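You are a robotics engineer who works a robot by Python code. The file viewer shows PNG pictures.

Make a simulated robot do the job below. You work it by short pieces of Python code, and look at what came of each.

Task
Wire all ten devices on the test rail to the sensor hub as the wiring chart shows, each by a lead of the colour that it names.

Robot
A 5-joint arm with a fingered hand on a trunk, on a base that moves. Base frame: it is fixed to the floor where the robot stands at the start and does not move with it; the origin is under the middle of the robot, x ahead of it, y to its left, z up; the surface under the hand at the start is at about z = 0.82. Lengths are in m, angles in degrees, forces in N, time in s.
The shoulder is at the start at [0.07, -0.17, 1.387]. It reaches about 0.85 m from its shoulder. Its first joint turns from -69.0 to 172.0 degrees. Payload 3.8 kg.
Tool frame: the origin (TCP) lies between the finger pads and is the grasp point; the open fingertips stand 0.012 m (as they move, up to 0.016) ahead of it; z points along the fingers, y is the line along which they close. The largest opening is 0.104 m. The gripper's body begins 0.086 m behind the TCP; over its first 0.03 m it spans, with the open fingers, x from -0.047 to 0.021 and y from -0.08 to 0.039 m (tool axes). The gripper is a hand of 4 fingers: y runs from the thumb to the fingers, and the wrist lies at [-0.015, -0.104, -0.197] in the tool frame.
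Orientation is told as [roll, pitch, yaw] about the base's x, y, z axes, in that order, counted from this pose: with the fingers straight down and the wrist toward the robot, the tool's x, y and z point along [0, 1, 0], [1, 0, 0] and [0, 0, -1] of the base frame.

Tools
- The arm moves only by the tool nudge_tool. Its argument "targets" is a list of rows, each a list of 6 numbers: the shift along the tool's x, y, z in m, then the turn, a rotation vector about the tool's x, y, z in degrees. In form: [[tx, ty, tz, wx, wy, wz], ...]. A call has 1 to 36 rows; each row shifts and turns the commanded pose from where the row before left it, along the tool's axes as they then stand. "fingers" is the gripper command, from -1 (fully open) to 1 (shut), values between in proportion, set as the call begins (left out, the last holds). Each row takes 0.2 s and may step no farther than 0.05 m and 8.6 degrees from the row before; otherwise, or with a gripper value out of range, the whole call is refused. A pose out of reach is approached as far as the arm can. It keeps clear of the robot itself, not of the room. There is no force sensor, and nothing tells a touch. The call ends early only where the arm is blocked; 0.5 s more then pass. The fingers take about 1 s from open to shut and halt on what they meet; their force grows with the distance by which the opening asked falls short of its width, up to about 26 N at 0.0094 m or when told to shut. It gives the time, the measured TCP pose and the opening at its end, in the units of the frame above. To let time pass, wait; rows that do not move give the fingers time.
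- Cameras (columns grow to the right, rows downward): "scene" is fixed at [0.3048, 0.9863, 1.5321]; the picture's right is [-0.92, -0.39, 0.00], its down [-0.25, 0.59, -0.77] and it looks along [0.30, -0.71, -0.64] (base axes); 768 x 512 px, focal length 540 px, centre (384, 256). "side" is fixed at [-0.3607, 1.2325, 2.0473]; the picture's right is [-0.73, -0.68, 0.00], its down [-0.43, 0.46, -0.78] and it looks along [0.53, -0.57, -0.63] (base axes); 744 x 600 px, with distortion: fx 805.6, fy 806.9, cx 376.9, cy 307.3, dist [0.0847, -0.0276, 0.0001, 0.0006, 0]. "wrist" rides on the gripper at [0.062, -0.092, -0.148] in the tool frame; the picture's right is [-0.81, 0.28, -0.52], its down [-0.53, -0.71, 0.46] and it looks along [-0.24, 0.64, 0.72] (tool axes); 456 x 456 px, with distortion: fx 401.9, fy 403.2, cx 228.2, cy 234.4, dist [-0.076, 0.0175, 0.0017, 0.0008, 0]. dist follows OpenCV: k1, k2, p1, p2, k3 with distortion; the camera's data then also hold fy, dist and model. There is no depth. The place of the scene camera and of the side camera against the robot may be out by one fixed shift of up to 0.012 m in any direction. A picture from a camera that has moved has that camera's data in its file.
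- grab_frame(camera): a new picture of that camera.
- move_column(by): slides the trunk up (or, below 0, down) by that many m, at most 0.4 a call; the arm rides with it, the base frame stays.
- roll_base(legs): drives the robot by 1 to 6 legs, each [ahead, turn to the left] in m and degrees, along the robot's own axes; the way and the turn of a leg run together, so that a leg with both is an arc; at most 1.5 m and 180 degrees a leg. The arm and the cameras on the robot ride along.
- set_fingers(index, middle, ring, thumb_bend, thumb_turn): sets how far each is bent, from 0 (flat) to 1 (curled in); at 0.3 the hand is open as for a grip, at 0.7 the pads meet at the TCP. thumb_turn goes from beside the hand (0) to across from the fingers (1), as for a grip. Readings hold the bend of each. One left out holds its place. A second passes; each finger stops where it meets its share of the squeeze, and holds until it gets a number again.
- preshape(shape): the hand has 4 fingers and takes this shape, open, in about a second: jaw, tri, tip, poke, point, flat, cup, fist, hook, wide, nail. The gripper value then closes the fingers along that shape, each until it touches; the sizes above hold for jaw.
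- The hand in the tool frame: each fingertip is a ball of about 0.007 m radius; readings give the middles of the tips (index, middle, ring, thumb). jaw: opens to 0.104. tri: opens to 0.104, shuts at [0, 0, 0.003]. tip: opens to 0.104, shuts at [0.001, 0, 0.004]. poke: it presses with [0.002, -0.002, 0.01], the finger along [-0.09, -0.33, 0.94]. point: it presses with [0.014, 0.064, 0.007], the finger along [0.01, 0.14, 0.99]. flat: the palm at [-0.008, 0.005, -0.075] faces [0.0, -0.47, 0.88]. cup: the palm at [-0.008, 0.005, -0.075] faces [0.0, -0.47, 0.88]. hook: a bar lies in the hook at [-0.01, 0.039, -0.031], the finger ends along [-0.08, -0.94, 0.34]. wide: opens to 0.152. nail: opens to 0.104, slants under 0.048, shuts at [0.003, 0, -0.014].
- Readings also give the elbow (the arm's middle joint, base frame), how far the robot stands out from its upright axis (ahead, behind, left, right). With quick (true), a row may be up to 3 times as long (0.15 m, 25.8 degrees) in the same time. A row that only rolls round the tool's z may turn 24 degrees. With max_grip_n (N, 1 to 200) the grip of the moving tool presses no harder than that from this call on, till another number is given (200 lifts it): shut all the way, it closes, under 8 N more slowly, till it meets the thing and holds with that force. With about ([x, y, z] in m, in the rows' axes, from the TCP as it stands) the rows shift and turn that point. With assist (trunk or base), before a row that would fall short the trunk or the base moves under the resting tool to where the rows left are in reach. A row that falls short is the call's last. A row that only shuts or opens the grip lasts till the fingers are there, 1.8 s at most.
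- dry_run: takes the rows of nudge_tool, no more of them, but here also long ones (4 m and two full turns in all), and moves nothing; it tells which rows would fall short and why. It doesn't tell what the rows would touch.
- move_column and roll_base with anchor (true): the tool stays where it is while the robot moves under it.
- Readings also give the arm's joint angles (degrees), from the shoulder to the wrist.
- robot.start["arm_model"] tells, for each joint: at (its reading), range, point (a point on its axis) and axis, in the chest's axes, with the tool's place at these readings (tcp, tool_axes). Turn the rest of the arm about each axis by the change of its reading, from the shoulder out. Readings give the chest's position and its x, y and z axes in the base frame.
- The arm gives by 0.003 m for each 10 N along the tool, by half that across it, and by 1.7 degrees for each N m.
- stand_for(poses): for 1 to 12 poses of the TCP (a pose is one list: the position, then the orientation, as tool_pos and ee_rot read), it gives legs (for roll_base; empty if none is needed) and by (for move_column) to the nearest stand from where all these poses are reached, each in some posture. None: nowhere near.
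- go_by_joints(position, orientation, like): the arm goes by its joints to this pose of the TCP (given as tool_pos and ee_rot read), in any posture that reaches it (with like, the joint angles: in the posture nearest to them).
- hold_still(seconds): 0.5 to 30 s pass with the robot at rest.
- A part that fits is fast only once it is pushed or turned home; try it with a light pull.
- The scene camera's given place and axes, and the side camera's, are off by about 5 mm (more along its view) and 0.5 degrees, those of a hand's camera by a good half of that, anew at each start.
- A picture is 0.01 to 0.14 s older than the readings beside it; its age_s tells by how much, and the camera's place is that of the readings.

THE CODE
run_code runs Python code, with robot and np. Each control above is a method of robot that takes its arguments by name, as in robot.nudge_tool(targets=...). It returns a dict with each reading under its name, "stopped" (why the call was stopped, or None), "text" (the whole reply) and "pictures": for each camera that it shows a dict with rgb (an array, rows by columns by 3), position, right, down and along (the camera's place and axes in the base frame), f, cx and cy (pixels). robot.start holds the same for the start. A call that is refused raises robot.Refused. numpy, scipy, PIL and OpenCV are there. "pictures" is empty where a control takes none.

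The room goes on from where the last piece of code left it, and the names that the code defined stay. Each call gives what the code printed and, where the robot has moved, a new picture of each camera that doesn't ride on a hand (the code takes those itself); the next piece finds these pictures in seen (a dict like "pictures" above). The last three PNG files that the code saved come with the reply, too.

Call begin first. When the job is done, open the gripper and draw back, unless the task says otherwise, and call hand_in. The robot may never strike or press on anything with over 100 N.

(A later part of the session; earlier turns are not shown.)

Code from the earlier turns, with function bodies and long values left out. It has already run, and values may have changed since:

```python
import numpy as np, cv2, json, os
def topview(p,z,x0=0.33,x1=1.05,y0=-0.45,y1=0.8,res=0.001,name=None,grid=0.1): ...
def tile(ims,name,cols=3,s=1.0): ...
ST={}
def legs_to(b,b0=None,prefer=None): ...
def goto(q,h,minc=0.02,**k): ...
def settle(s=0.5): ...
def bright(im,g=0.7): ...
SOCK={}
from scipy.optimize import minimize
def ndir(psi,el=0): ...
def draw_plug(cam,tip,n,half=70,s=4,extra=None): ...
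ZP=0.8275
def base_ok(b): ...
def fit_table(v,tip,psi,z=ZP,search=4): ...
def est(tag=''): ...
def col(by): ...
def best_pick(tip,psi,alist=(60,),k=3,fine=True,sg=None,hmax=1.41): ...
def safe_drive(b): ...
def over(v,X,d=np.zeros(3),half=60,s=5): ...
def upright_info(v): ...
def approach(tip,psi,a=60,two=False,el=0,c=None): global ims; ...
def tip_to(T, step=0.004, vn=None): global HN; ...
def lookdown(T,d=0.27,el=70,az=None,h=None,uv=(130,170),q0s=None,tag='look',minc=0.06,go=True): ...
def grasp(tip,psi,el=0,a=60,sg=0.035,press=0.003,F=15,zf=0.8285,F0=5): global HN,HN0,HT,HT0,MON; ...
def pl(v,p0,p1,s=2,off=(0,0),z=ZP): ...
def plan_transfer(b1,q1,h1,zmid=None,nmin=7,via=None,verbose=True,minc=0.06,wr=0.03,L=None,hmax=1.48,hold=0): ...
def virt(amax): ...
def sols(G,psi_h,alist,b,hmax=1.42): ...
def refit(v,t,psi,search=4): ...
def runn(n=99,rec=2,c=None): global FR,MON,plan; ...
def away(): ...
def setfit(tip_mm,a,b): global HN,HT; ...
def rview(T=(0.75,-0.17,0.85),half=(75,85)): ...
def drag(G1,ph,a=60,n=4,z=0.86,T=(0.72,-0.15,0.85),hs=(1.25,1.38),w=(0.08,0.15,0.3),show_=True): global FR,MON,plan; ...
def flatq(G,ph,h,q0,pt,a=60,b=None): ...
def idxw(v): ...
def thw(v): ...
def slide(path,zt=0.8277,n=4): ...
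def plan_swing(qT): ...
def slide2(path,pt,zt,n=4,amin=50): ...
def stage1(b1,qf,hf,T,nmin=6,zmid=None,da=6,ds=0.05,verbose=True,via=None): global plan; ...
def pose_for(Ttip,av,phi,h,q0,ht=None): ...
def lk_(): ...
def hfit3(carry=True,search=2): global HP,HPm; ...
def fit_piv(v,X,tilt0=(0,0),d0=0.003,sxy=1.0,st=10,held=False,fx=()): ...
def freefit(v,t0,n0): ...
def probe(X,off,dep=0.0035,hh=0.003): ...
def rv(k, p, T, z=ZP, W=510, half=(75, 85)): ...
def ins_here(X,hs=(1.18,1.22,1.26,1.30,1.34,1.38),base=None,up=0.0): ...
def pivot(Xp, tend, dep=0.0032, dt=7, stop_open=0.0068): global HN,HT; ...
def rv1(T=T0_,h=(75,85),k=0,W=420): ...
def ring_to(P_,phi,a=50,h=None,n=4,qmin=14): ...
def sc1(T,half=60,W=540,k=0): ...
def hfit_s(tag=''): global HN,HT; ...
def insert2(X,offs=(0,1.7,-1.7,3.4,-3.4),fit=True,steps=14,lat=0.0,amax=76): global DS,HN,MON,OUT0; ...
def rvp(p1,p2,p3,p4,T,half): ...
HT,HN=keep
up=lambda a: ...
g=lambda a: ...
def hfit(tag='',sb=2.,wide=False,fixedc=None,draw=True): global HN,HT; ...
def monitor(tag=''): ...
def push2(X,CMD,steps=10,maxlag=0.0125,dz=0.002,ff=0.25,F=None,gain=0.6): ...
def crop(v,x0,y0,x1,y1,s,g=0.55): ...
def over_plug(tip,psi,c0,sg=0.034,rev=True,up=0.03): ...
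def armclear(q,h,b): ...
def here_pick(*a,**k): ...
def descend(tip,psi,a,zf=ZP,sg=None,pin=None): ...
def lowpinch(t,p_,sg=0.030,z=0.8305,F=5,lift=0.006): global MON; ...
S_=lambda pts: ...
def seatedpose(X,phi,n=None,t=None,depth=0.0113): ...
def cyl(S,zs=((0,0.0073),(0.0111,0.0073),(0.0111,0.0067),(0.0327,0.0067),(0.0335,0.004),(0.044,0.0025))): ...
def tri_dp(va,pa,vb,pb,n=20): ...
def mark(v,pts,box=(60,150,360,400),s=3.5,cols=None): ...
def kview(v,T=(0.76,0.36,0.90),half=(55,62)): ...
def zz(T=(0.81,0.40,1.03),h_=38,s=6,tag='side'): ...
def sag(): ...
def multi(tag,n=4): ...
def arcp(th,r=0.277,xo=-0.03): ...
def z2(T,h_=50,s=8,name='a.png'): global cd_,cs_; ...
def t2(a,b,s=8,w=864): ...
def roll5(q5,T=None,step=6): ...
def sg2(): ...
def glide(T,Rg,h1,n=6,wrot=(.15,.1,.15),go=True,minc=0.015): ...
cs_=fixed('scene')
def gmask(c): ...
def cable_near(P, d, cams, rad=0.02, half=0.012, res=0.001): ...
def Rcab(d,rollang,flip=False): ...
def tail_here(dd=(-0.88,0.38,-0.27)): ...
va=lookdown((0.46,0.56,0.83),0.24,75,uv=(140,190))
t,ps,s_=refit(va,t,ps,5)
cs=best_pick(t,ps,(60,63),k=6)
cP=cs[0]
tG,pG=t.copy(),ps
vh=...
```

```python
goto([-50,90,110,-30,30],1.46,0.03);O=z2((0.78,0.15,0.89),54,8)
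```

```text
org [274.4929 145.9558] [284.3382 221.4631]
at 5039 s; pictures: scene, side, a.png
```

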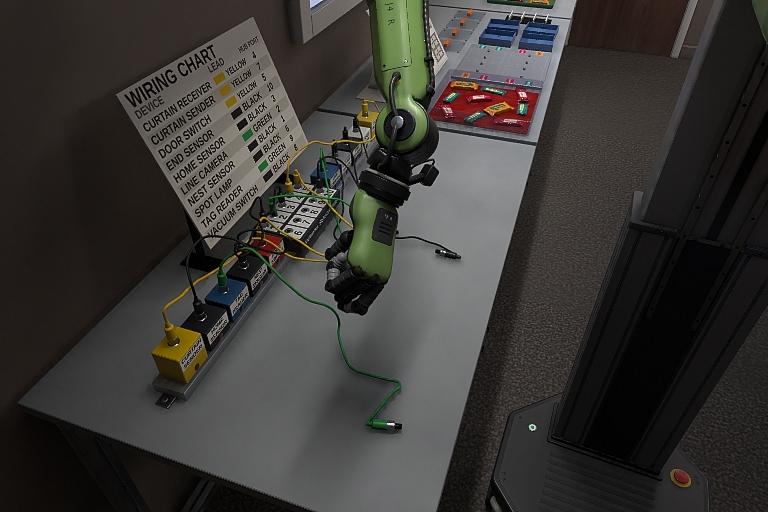

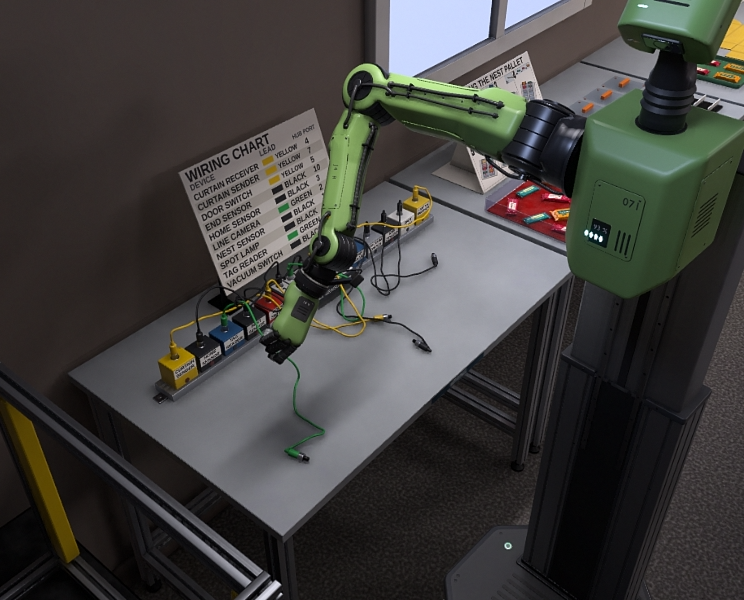

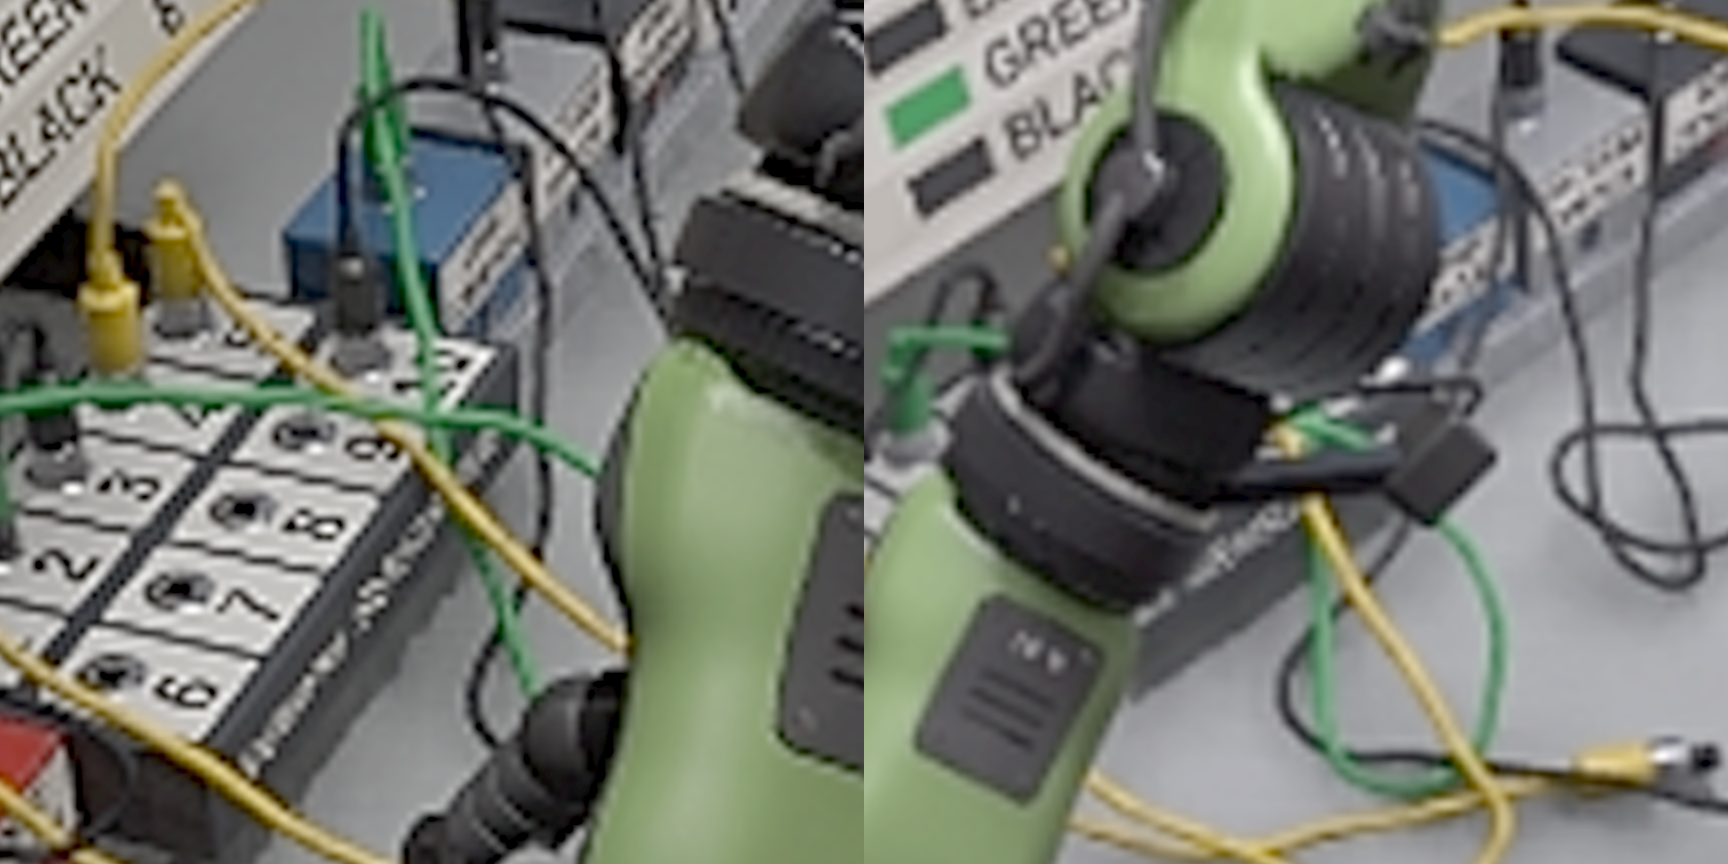

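```python
pa=[np.array(p_)/2.5 for p_ in ((170,645),(215,565),(280,482),(340,410),(420,340),(490,278),(560,232),(660,207),(760,197))]
pb=[np.array(p_)/8+O[0] for p_ in ((-40,412),(10,400),(110,390),(210,390),(310,400),(400,412),(500,420),(590,468),(680,530))]
G2T=tri_dp(vh,pa,cs_,pb)
pa=[np.array(p_)/2.5 for p_ in ((160,222),(230,242),(300,260),(390,272),(470,286),(560,315),(660,335))]
pb=[np.array(p_)/8+O[0] for p_ in ((170,195),(200,260),(260,335),(330,385),(400,432),(470,520),(550,590),(630,645))]
Y2R=tri_dp(vh,pa,cs_,pb)
for k in (9,8,7):
    for nm,C_ in (('G2',G2T),('Y2',Y2R)):
        D=np.vstack([np.linspace(C_[i],C_[i+1],20) for i in range(len(C_)-1)]);d=np.linalg.norm(D[:,:2]-SOCK[k][:2],axis=1);print(k,nm,round(d.min(),4),np.round(D[d.argmin()],3))
```

```text
[ 68. 258.] [0.862 0.221 0.923] e 0.1 18 L 0.000
[ 86. 226.] [0.845 0.203 0.919] e 0.1 38 L 0.025
[112. 193.] [0.824 0.186 0.914] e 0.0 60 L 0.053
[136. 164.] [0.809 0.172 0.907] e 0.1 76 L 0.075
[168. 136.] [0.787 0.159 0.901] e 0.2 97 L 0.100
[196. 111.] [0.769 0.149 0.897] e 0.1 114 L 0.122
[224.  93.] [0.754 0.142 0.89 ] e 0.3 128 L 0.140
[264.  83.] [0.734 0.14  0.881] e 0.0 144 L 0.162
[304.  79.] [0.714 0.141 0.872] e 0.2 159 L 0.184
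[64. 89.] [0.869 0.111 0.896] e 0.3 23 L 0.000
[92. 97.] [0.852 0.12  0.889] e 0.2 36 L 0.020
[120. 104.] [0.832 0.129 0.886] e 0.2 51 L 0.043
[156. 109.] [0.806 0.138 0.883] e 0.1 71 L 0.070
[188. 114.] [0.787 0.145 0.877] e 0.1 86 L 0.091
[224. 126.] [0.768 0.156 0.869] e 0.2 100 L 0.115
[264. 134.] [0.745 0.165 0.864] e 0.3 115 L 0.140
9 G2 0.0318 [0.808 0.171 0.906]
9 Y2 0.0109 [0.821 0.133 0.885]
8 G2 0.0018 [0.82  0.183 0.913]
8 Y2 0.0459 [0.805 0.138 0.882]
7 G2 0.029 [0.837 0.197 0.917]
7 Y2 0.0802 [0.781 0.148 0.874]
at 5039 s; pictures: none, as the robot has not moved
```

```python
cP=sorted(sols(tG-0.034*ndir(pG),pG,(60,),ST['base']),key=lambda c:-c['score'])[0];print(cP);tip,psi,el=approach(tG,pG,60,c=cP);print(tip,psi,el)
```

```text
{'score': np.float64(0.8529362183861113), 'base': array([ 0.0699,  0.1508, 90.1547]), 'h': np.float64(1.1467932298433994), 'q': array([-47.4771, 102.9112,  85.8521,  38.8709, 109.6593]), 'a': 60}
Traceback (most recent call last):
  File "code71", line 11, in approach
    v,tip,psi=hover(tip,psi,a,c,back=0.03);vs.append(v)
              ~~~~~^^^^^^^^^^^^^^^^^^^^^^^
  File "code72", line 14, in hover
    settle();v=est('hover');t,p_,s_=fit_table(v,tip,psi,z=tip[2],search=6);print('plug',t,p_,s_);return v,t,p_
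                                    ~~~~~~~~~^^^^^^^^^^^^^^^^^^^^^^^^^^^^^
  File "code23", line 16, in fit_table
    best=min((nm(lambda x:f(x,g1),np.r_[c0+[a,b],psi+p_],[1,1,3],200) for _,a,b,p_ in st_),key=lambda s:s.fun)
  File "code23", line 16, in <genexpr>
    best=min((nm(lambda x:f(x,g1),np.r_[c0+[a,b],psi+p_],[1,1,3],200) for _,a,b,p_ in st_),key=lambda s:s.fun)
              ~~^^^^^^^^^^^^^^^^^^^^^^^^^^^^^^^^^^^^^^^^^^^^^^^^^^^^^
TypeError: 'str' object is not callable
at 5047 s; pictures: scene, side
```

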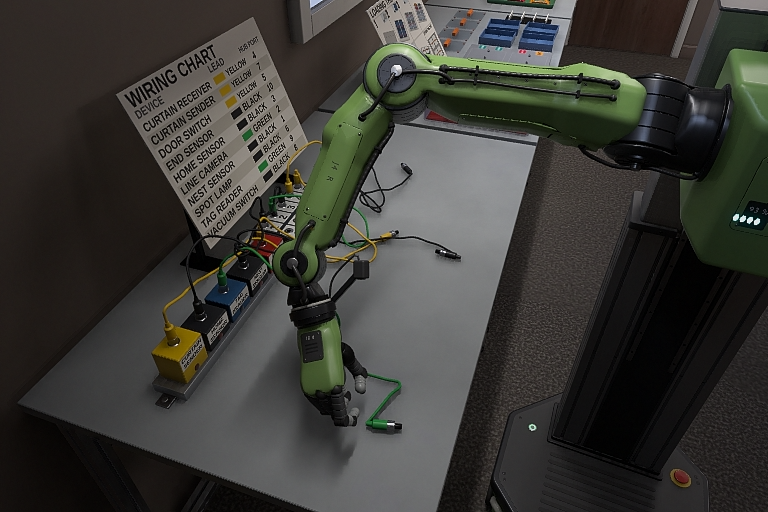

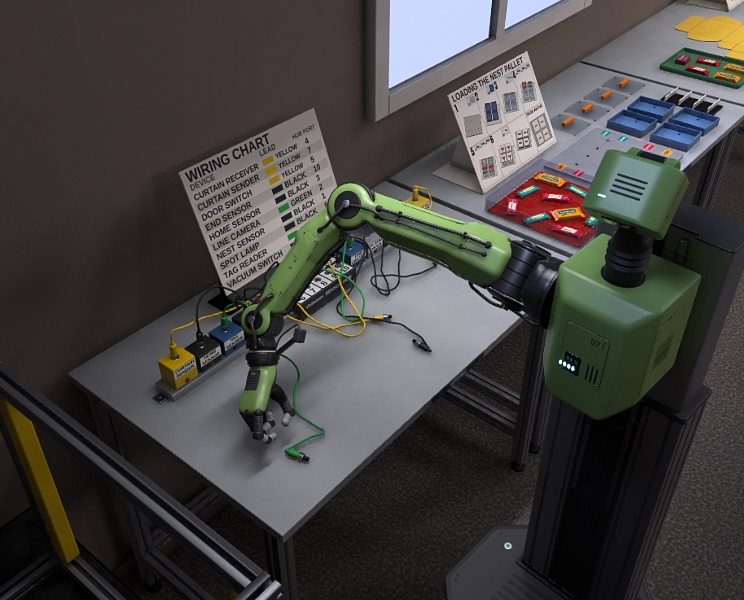

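```python
import linecache,re,types,dis
def find_def(name):
    out=[]
    for k_,v_ in linecache.cache.items():
        if str(k_).startswith('code') and len(v_)>2:
            for i_,l_ in enumerate(v_[2]):
                if re.match(r'\s*(def %s\(|%s=lambda)'%(name,name),l_): out.append((k_,i_,''.join(v_[2][i_:i_+4])))
    return out
for o_ in find_def('nm'): print(o_)
def gl(code):
    s_={i.argval for i in dis.get_instructions(code) if i.opname=='LOAD_GLOBAL'}
    for c_ in code.co_consts:
        if isinstance(c_,types.CodeType): s_|=gl(c_)
    return s_
used={}
for n_,f_ in list(globals().items()):
    if isinstance(f_,types.FunctionType) and f_.__code__.co_filename.startswith('code'):
        for g_ in gl(f_.__code__): used.setdefault(g_,[]).append(n_)
import builtins
print({g_:u_[:3] for g_,u_ in used.items() if g_ in globals() and not callable(globals()[g_]) and not isinstance(globals()[g_],types.ModuleType)})
```

```text
('code18', 43, "def nm(f,x0,sc,it=600): \n    x0=np.array(x0,float);return minimize(f,x0,method='Nelder-Mead',options=dict(initial_simplex=np.vstack([x0,x0+np.diag(np.ones(len(x0))*sc)]),maxfev=it,xatol=0.02,fatol=1e-5))\nG2=[grads(v['rgb'],1.8) for v in PV]\nxs=[nm(lambda x:cost(x,dim,G2),x,1.5).x for x in xs]\n")
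{'RT0': ['fk'], 'Q0': ['fk'], 'TCP0': ['fk'], 'PT': ['fk'], 'AX': ['fk'], 'RB': ['rpy2R', 'R2rpy'], 'robot': ['wr', 'roll', 'send'], '_q3': ['arm3'], '_d': ['arm3'], '_w': ['arm3'], 'RAX': ['finish', 'ik_h', 'retreat'], 'RG': ['margin', 'viewq'], 'HS': ['ik_h'], 'SP': ['ik_h'], 'WT': ['ik_h'], 'DN': ['Rpick', 'Rins', 'Rins_n'], 'JI': ['upd'], 'ST': ['upd', 'st', 'legs_to'], 'HSPH': ['spheres'], 'CPT': ['viewq'], 'CRT': ['viewq'], 'VIEWS': ['snap', 'toolcam', 'push'], 'plan': ['f', 'carry', 'resume'], 'FR': ['f', 'frame', 'resume'], 'CPT0': ['withpose', 'toolfromcam'], 'CRT0': ['withpose', 'toolfromcam'], 'XC': ['cal', 'toolcam'], 'DIM': ['plug_edges'], 'PV': ['cost'], 'ims': ['look', 'status', 'look3'], 'CIR': ['sock_edges', 'fixed_over', 'in_edges'], 'FX': ['fixed'], 'LEGS': ['base_ok'], 'PIN': ['pick_c', 'best_pick', 'hover'], 'HT': ['ins_c', 'plugmask', 'monitor'], 'HN': ['ins_c', 'plan_transfer', 'plugmask'], 'LO': ['ikq', 'plan_transfer', 'ik_axis'], 'HI': ['ikq', 'plan_transfer', 'ik_axis'], 'nm': ['fit_table', 'fit_hand', 'sock_off'], 'TC': ['fit_hand', 'draw_hand', 'ex'], 'SG': ['fit_hand', 'best_pick', 'hover'], 'v': ['ex'], 'GRID': ['best_ins', 'best_pick'], 'seq': ['rep'], 'v0': ['rep'], 'AMAX': ['monitor'], 'OUTP': ['hfit'], 'HN0': ['hfit'], 'MON': ['hfit', 'grasp', 'align'], 'X': ['upright_info', 'showF', 'lk_'], 'OUT0': ['fit_in'], 'DS': ['push', 'finish_plug', 'enter'], 'o': ['ev'], 'PIN_TIP': ['shape'], 'HSPH_NAIL': ['shape'], 'PINN': ['shape'], 'HSPH_TIP': ['shape'], 'SOCK': ['seatcheck'], 'IDX': ['slide', 'plan_swing'], 'O': ['t2'], 'cs_': ['t2', 'z2'], 'cd_': ['t2', 'z2'], 'TT': ['arcp'], 'HP': ['hfit3'], 'HPm': ['hfit3'], 'Gt': ['tail_here']}
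at 5047 s; pictures: none, as the robot has not moved
```

```python
def nm(f,x0,sc,it=600): 
    x0=np.array(x0,float);return minimize(f,x0,method='Nelder-Mead',options=dict(initial_simplex=np.vstack([x0,x0+np.diag(np.ones(len(x0))*sc)]),maxfev=it,xatol=0.02,fatol=1e-5))
KEEP={n_:globals()[n_] for n_ in used if n_ in globals() and callable(globals()[n_])}
def chk():
    bad=[n_ for n_ in KEEP if not callable(globals().get(n_))]
    for n_ in bad: globals()[n_]=KEEP[n_]
    if bad: print('restored',bad)
v=est('hover');tip,psi,s_=fit_table(v,tG,pG,z=ZP,search=6);print(tip,psi,s_);tile([draw_plug(v,tip,ndir(psi),80,3.5),cv2.resize(bright(v['rgb']),(560,560))],'a.png',2)
```

```text
[0.4532 0.555  0.8275] 196.94312801759247 0.2398705748448192
at 5047 s; pictures: a.png
```

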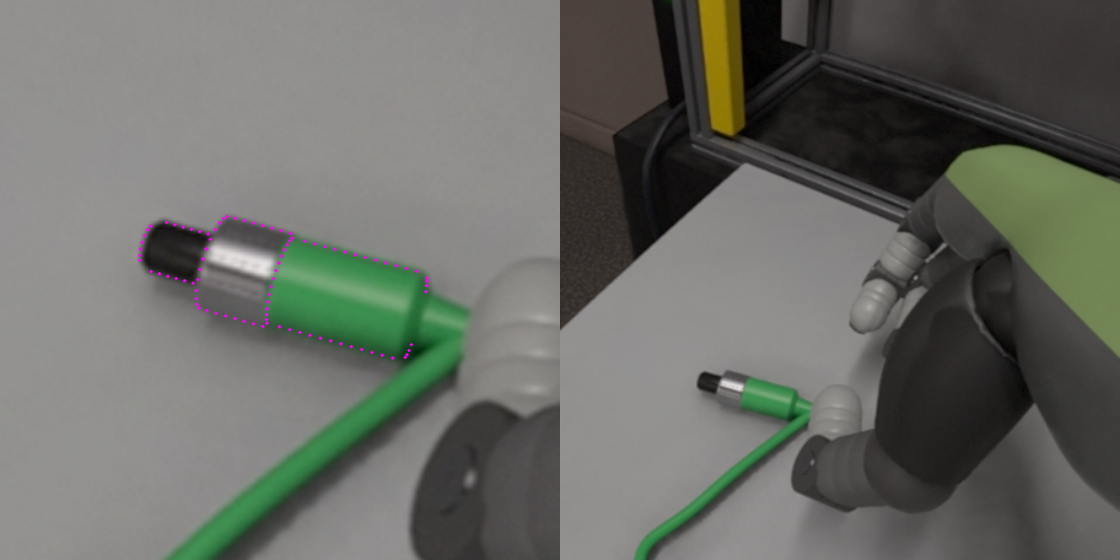

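```python
X=SOCK[9];v=grasp(tip,psi,0,a=60,sg=0.033,F=20)
```

```text
pre err [-0.3671  0.6877 -1.7141] [ 0.1411  0.1281 -0.0818]
down [-0.3987 -0.4285 -0.1306] [[0.0019, 0.0201, -0.0142], [-0.0096, -0.0037, -0.0468], [-0.0256, -0.007, -0.0555], [0.0036, -0.0212, -0.0148]]
pressed z [np.float64(0.8273), np.float64(0.8289)]
shut open 0.0096 tip [31.8 -8.6 -1.9] ab [63.8 -7.8] grip s 30.5 out -0.6 side 0.9 s 0.246
lift open 0.0079 tip [31.2 -9.5 -0.8] ab [ 63.9 -10.1] grip s 30.9 out -0.6 side 0.9 s 0.250
firm open 0.004 tip [31.9 -6.4  0.3] ab [64.3 -7.3] grip s 31.0 out -0.3 side 0.6 s 0.243
at 5058 s; pictures: scene, side, b.png
```

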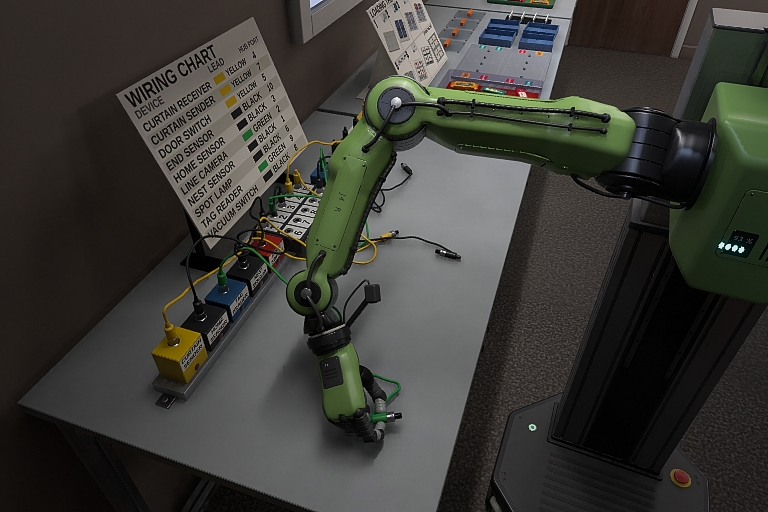

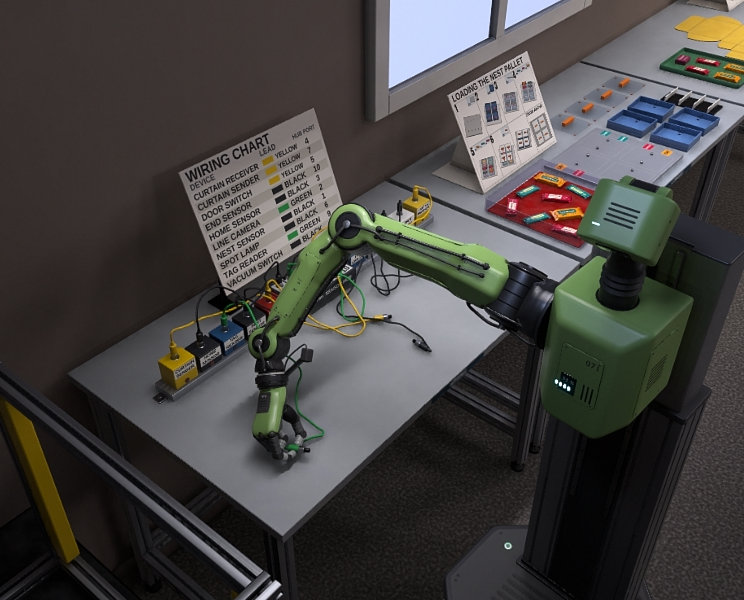

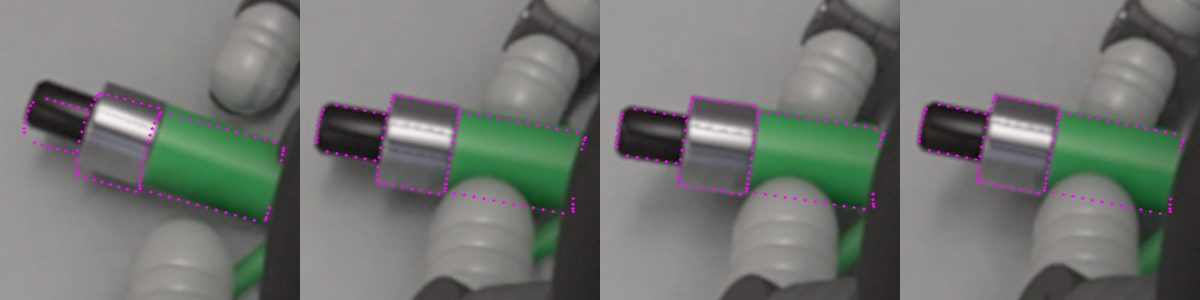

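```python
print(ST['r']['fingertips'],ST['r']['bend']);col(0.04);settle();v=hfit('up',sb=3);print(ST['r']['opening']);tile([crop(v,130,190,330,390,4,0.55)],'a.png',1)
for b_ in ((0.049,0.138,35),(0.05,0.15,32),(0.06,0.17,30),(0.05,0.12,38)): print(b_,base_ok(b_));ins_here(X,(1.245,),b_)
```

```text
[[0.0041, 0.0087, -0.0112], [-0.0089, -0.0019, -0.058], [-0.0253, -0.0039, -0.0653], [0.0038, -0.015, -0.0145]] [0.74, 1.0, 1.0, 0.5, 1.0]
up open 0.004 tip [31.8 -6.4  0.5] ab [64.  -7.5] grip s 31.0 out -0.2 side 0.8 s 0.275
0.004
(0.049, 0.138, 35) True
h 1.25 [ 15.  29.  84. -29. -38.] phi -20 res 0.0 cond [0.41 0.09] arm clear 0.077
(0.05, 0.15, 32) True
h 1.25 [ 17.  26.  83. -29. -42.] phi -22 res 0.0 cond [0.41 0.08] arm clear 0.073
(0.06, 0.17, 30) True
h 1.25 [ 16.  25.  85. -30. -43.] phi -23 res 0.0 cond [0.4  0.08] arm clear 0.069
(0.05, 0.12, 38) True
h 1.25 [ 13.  32.  85. -28. -35.] phi -18 res 0.0 cond [0.41 0.09] arm clear 0.082
at 5060 s; pictures: scene, side, a.png
```

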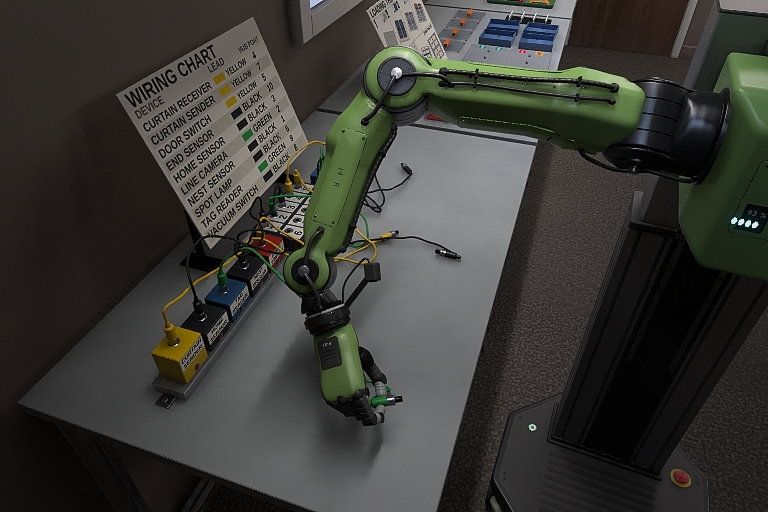

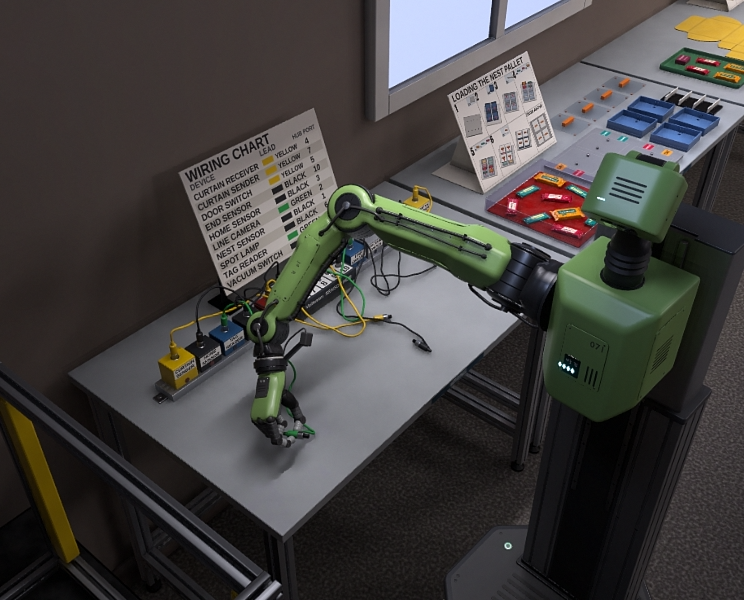

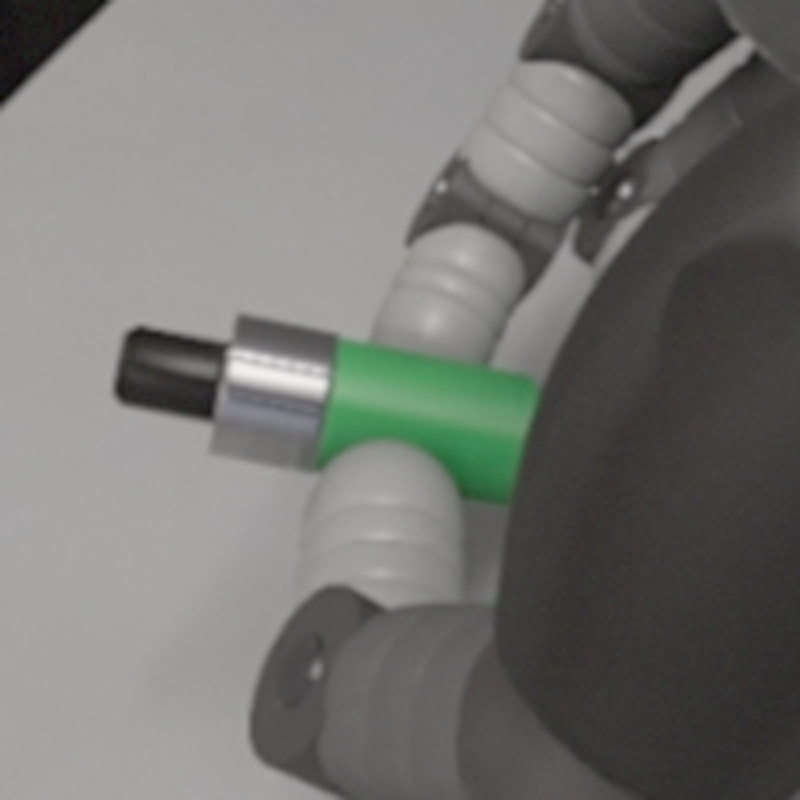

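```python
for b_ in ((0.06,0.22,28),(0.07,0.26,26),(0.08,0.28,28),(0.07,0.20,25),(0.085,0.30,24)): print(b_,base_ok(b_),np.round(legs_to(b_),2).tolist());ins_here(X,(1.225,1.245),b_)
```

```text
(0.06, 0.22, 28) True [[0.0, 8.4], [0.07, 0.0], [0.0, -70.55]]
h 1.23 [ 15.  29.  88. -33. -39.] phi -27 res 0.0 cond [0.39 0.09] arm clear 0.057
h 1.25 [ 15.  28.  85. -29. -40.] phi -26 res 0.0 cond [0.4  0.08] arm clear 0.075
(0.07, 0.26, 26) True [[0.11, 0.0], [0.0, -64.26]]
h 1.23 [ 13.  31.  90. -33. -36.] phi -29 res 0.0 cond [0.39 0.09] arm clear 0.060
h 1.25 [ 13.  30.  87. -29. -37.] phi -28 res 0.0 cond [0.4  0.09] arm clear 0.077
(0.08, 0.28, 28) True [[0.0, -4.34], [0.13, 0.0], [0.0, -57.81]]
h 1.23 [  7.  39.  93. -32. -28.] phi -28 res 0.0 cond [0.42 0.12] arm clear 0.076
h 1.25 [  6.  37.  90. -28. -29.] phi -27 res 0.0 cond [0.42 0.11] arm clear 0.092
(0.07, 0.2, 25) True [[0.0, 0.42], [0.05, 0.0], [0.0, -65.58]]
h 1.23 [ 18.  21.  88. -34. -46.] phi -26 res 0.0 cond [0.38 0.08] arm clear 0.045
h 1.25 [ 17.  21.  85. -31. -47.] phi -25 res 0.0 cond [0.39 0.08] arm clear 0.063
(0.085, 0.3, 24) True [[0.0, -5.68], [0.15, 0.0], [0.0, -60.47]]
h 1.23 [ 10.  34.  92. -33. -33.] phi -31 res 0.0 cond [0.4 0.1] arm clear 0.064
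h 1.25 [ 10.  33.  89. -29. -34.] phi -30 res 0.0 cond [0.4  0.09] arm clear 0.081
at 5060 s; pictures: none, as the robot has not moved
```

```python
CI=ins_here(X,(1.245,),(0.07,0.31,24))[0];stage1(CI['base'],CI['q'],CI['h'],(0.68,0.21,0.97),da=7,ds=0.055,via=(0.52,0.36,0.95))
```

```text
h 1.25 [ 12.  33.  85. -28. -34.] phi -32 res 0.0 cond [0.41 0.09] arm clear 0.085
mid [ -8.  32. 121. -48. -31.] 1.3 [-5.  7. -5.]
[0.05 0.  ] [-54.  91.  87.  36. 100.] h1.30 P [0.49 0.54 0.9 ] swing [0.48 0.62 0.87] n [-0.9 -0.3  0.1] y [-0.2  1.  -0. ] c 0.053 0.081
[0.05 0.  ] [-59.  79.  87.  32.  91.] h1.39 P [0.49 0.51 0.92] swing [0.49 0.59 0.9 ] n [-1.  -0.3  0.1] y [-0.1  1.  -0. ] c 0.081 0.106
[0.05 0.  ] [-62.  68.  85.  28.  81.] h1.46 P [0.5  0.49 0.94] swing [0.49 0.56 0.92] n [-1.  -0.2 -0. ] y [-0.  1. -0.] c 0.106 0.126
[ 0.   -6.62] [-61.  69.  90.  23.  72.] h1.47 P [0.51 0.46 0.96] swing [0.52 0.44 0.94] n [-1.  -0.2 -0.1] y [-0.  1.  0.] c 0.126 0.144
[ 0.   -6.62] [-59.  70.  94.  18.  63.] h1.48 P [0.52 0.44 0.97] swing [0.52 0.41 0.96] n [-1.  -0.2 -0.2] y [-0.1  1.   0.1] c 0.144 0.150
[ 0.   -6.62] [-56.  68.  98.  12.  53.] h1.48 P [0.53 0.41 0.97] swing [0.53 0.38 0.97] n [-0.9 -0.1 -0.4] y [-0.   1.   0.1] c 0.154 0.153
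[ 0.   -6.62] [-52.  63. 101.   5.  44.] h1.48 P [0.54 0.39 0.97] swing [0.54 0.36 0.97] n [-0.9 -0.  -0.5] y [0.  1.  0.2] c 0.153 0.152
[ 0.   -6.62] [-47.  58. 105.  -1.  35.] h1.47 P [0.56 0.36 0.97] swing [0.55 0.33 0.97] n [-0.8  0.1 -0.6] y [0.1 1.  0.2] c 0.152 0.152
[ 0.   -6.62] [-42.  54. 108.  -8.  25.] h1.46 P [0.57 0.34 0.97] swing [0.56 0.31 0.97] n [-0.7  0.2 -0.7] y [0.2 0.9 0.2] c 0.150 0.150
[ 0.   -6.62] [-37.  49. 111. -14.  16.] h1.44 P [0.59 0.32 0.97] swing [0.57 0.28 0.97] n [-0.6  0.3 -0.8] y [0.3 0.9 0.3] c 0.147 0.147
[ 0.   -6.62] [-30.  43. 115. -21.   6.] h1.41 P [0.6  0.29 0.97] swing [0.58 0.26 0.97] n [-0.4  0.3 -0.8] y [0.3 0.9 0.3] c 0.145 0.145
[ 0.   -6.62] [-24.  37. 119. -27.  -3.] h1.37 P [0.62 0.27 0.97] swing [0.6  0.23 0.97] n [-0.3  0.4 -0.9] y [0.4 0.8 0.4] c 0.139 0.139
[ 0.   -6.62] [-16.  30. 122. -33. -12.] h1.32 P [0.64 0.25 0.97] swing [0.61 0.21 0.97] n [-0.2  0.4 -0.9] y [0.5 0.8 0.4] c 0.134 0.134
[0 0] [-12.  31. 122. -40. -21.] h1.31 P [0.66 0.23 0.97] swing [0.64 0.25 0.97] n [-0.1  0.2 -1. ] y [0.5 0.8 0.3] c 0.132 0.132
[0 0] [ -8.  32. 121. -48. -31.] h1.30 P [0.68 0.21 0.97] swing [0.66 0.23 0.97] n [-0.1  0.  -1. ] y [0.5 0.9 0.1] c 0.136 0.136
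min clear 0.053
at 5060 s; pictures: none, as the robot has not moved
```

```python
runn(rec=0)
```

```text
[14 a63 b-8 o-0.2 w4.0] [13 a64 b-7 o-0.2 w4.0] [12 a64 b-7 o-0.2 w4.0] [11 a65 b-6 o-0.1 w3.6] [10 a64 b-7 o-0.3 w3.8] [9 a64 b-8 o-0.3 w3.8] [8 a65 b-8 o-0.5 w3.8] [7 a65 b-8 o-0.4 w3.8] [6 a65 b-8 o-0.4 w3.8] [5 a66 b-6 o-0.3 w3.8] [4 a67 b-5 o-0.3 w3.8] [3 a66 b-4 o-0.4 w3.8] [2 a67 b-4 o-0.4 w3.8] [1 a71 b-7 o-0.2 w3.8] [0 a70 b-6 o-0.5 w3.8] 
there open 0.0038 tip [33.  -6.  -2.3] ab [69.9 -5.8] grip s 30.9 out -0.5 side 0.5 s 0.222
   tip-X [-164.4   68.2   68.1] n [-0.19  0.09 -0.98] tilt 12.4 phi -26
at 5126 s; pictures: scene, side, b.png
```

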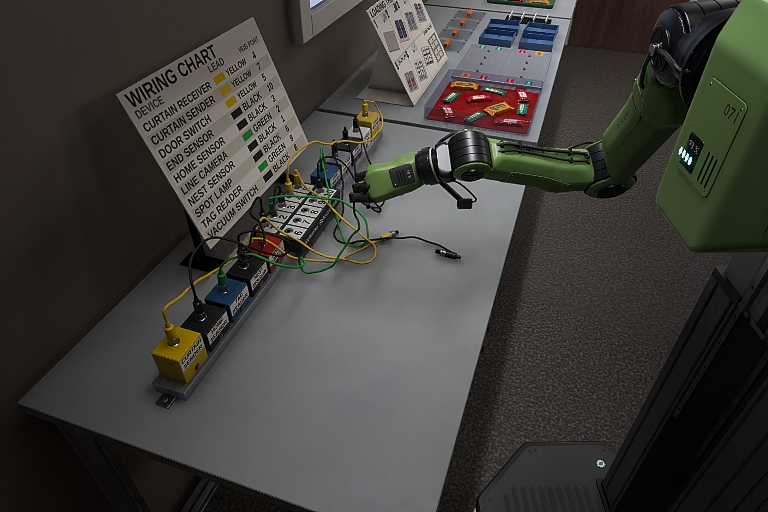

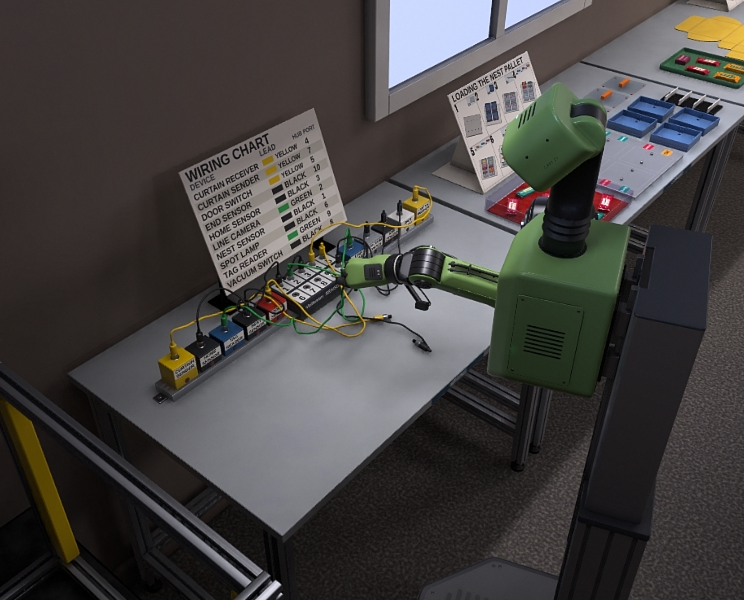

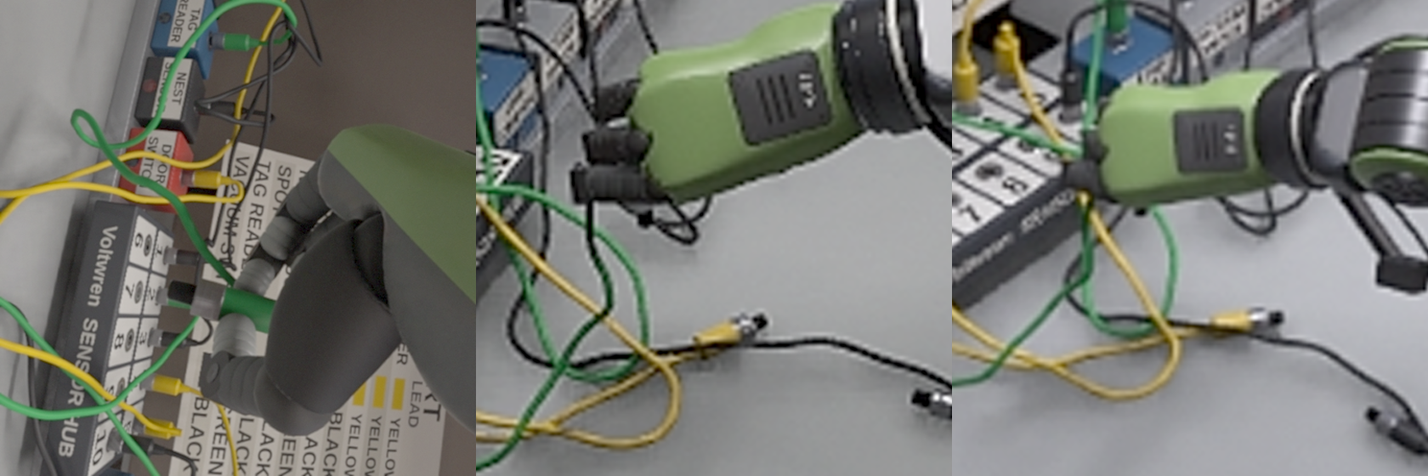

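```python
CI=ins_here(X,(1.245,))[0];plan=plan_transfer(ST['base'],CI['q'],CI['h']+0.06,zmid=0.98,nmin=8,via=(0.76,0.17,0.98),L=[],verbose=False);print(min(p_['c'] for p_ in plan));runn(rec=0)
```

```text
h 1.25 [ 11.  32.  84. -22. -40.] phi -29 res 0.0 cond [0.41 0.09] arm clear 0.084
0.07657020849760808
[7 a71 b-6 o-0.1 w3.8] [6 a68 b-5 o-0.3 w3.8] [5 a68 b-5 o-0.2 w3.8] [4 a70 b-6 o-0.1 w3.8] [3 a70 b-5 o-0.2 w3.8] [2 a70 b-5 o-0.4 w3.8] [1 a68 b-4 o-0.4 w3.8] [0 a68 b-4 o-0.4 w3.8] 
there open 0.0038 tip [32.5 -4.7 -1.3] ab [68.5 -4.3] grip s 30.7 out -0.2 side 0.9 s 0.262
   tip-X [ 1.4  0.3 57.7] n [ 0.03  0.01 -1.  ] tilt 1.8 phi -29
at 5138 s; pictures: scene, side, b.png
```

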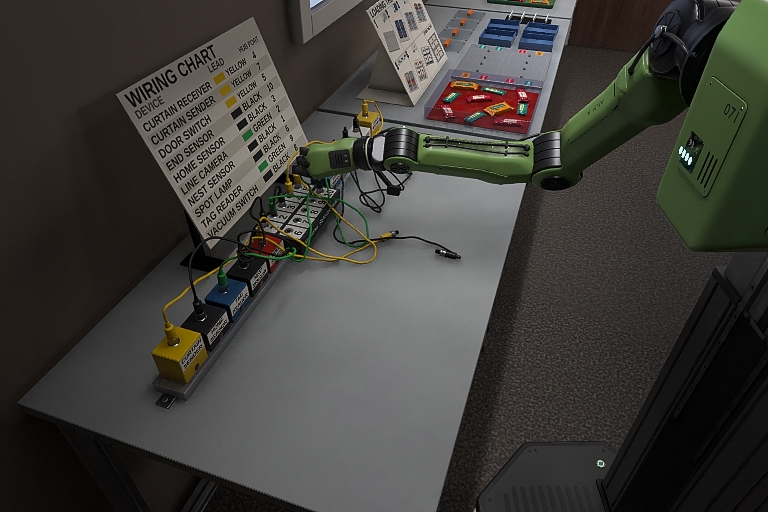

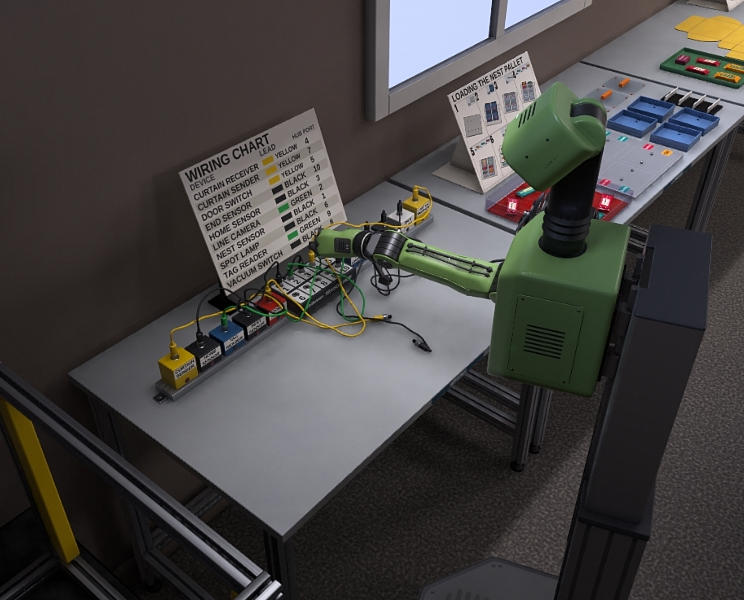

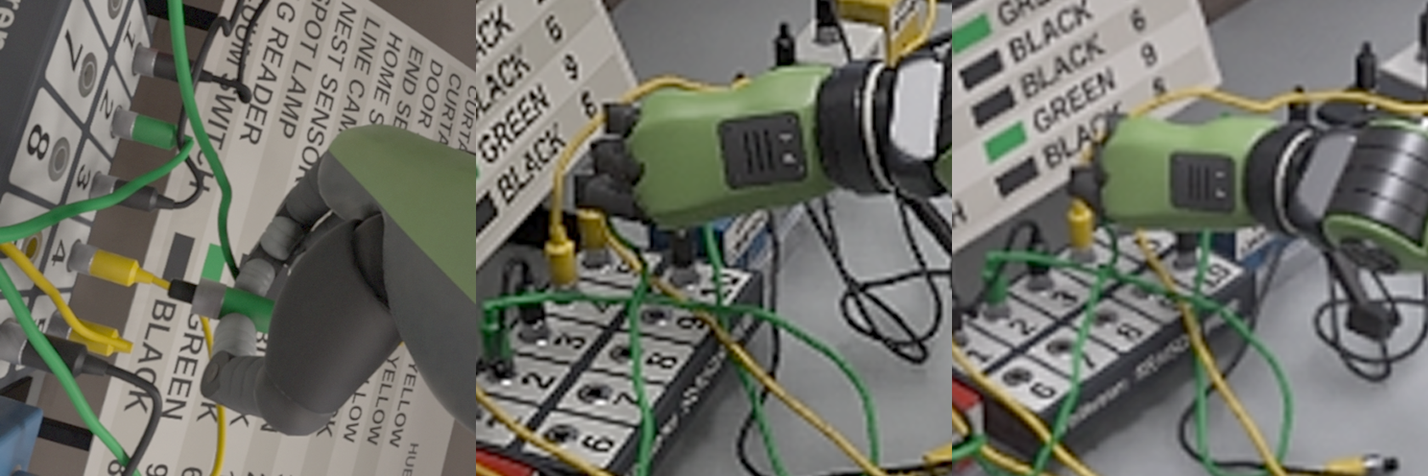

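```python
IM=[]
for dz_ in (0.024,0.02):
    col(-dz_);settle();v=hfit('low',sb=3);upright_info(v);IM.append(crop(v,60,160,320,400,2.4))
tile(IM+[zz(X+[0,0,0.02],40,7.2,'scene')],'a.png',3)
```

```text
low open 0.0038 tip [33.2 -5.4 -2.7] ab [70.8 -5.3] grip s 31.0 out -0.5 side 0.7 s 0.252
   tip-X [-1.   0.8 33.8] n [-0.01  0.02 -1.  ] tilt 1.2 phi -29
low open 0.0038 tip [33.3 -5.4 -2.8] ab [71.2 -5.2] grip s 31.0 out -0.4 side 0.7 s 0.220
   tip-X [-1.   1.3 12.8] n [-0.02  0.02 -1.  ] tilt 1.6 phi -29
at 5141 s; pictures: scene, side, a.png
```

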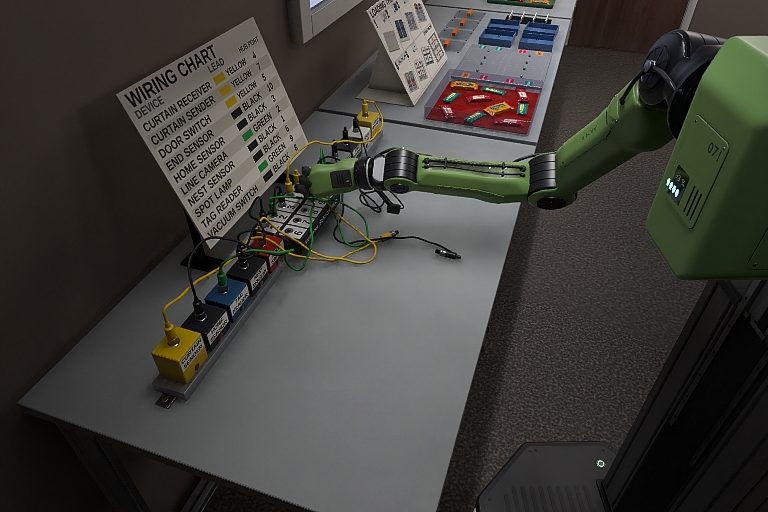

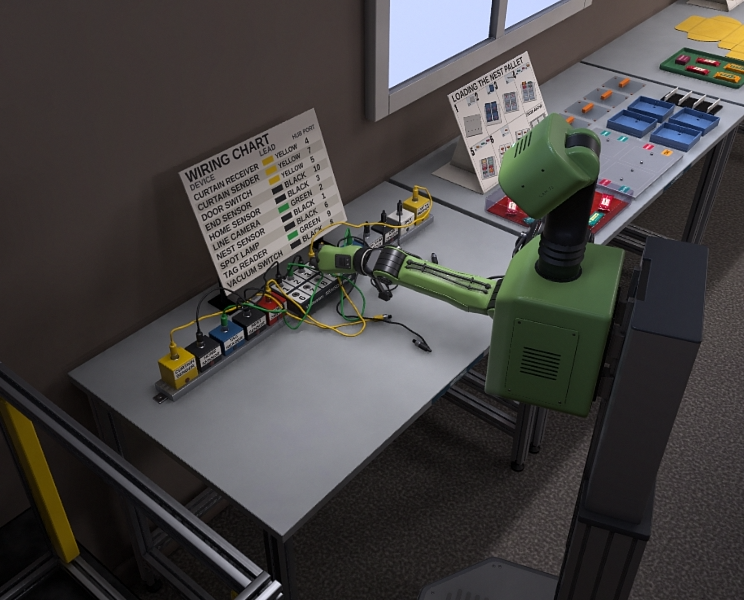

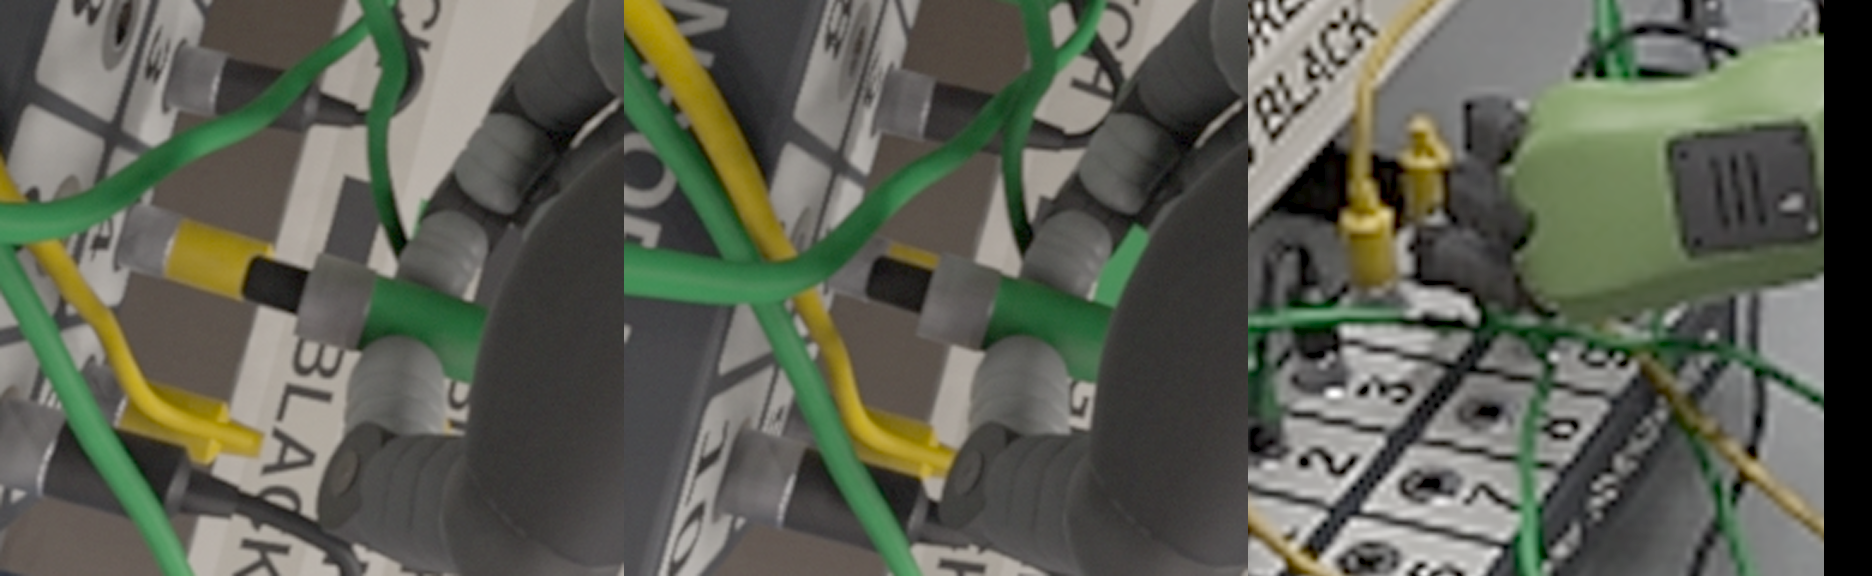

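```python
F,CMD=insert2(X,offs=(1.5,),steps=0,fit=False) if False else (None,None)
MON=[];DS=np.array([0,0.0002,0.0005]);tip_to(X+[0,0,0.010],0.002,vn=virt(76));v=hfit('al',sb=3);upright_info(v);tip_to(X+[0,0,0.005],0.002,vn=virt(76));v=est();print(np.round((v['Pm']+v['Rm']@HT-X)*1000,1))
tile([over(v,X,DS,60,6),crop(v,60,160,320,400,3)],'a.png',2)
```

```text
al open 0.0038 tip [33.4 -5.4 -2.8] ab [71.1 -5.4] grip s 31.1 out -0.4 side 0.8 s 0.222
   tip-X [ 0.7 -0.7 10.7] n [ 0. -0. -1.] tilt 0.2 phi -28
[-0.5 -0.1  4.8]
at 5143 s; pictures: scene, side, a.png
```

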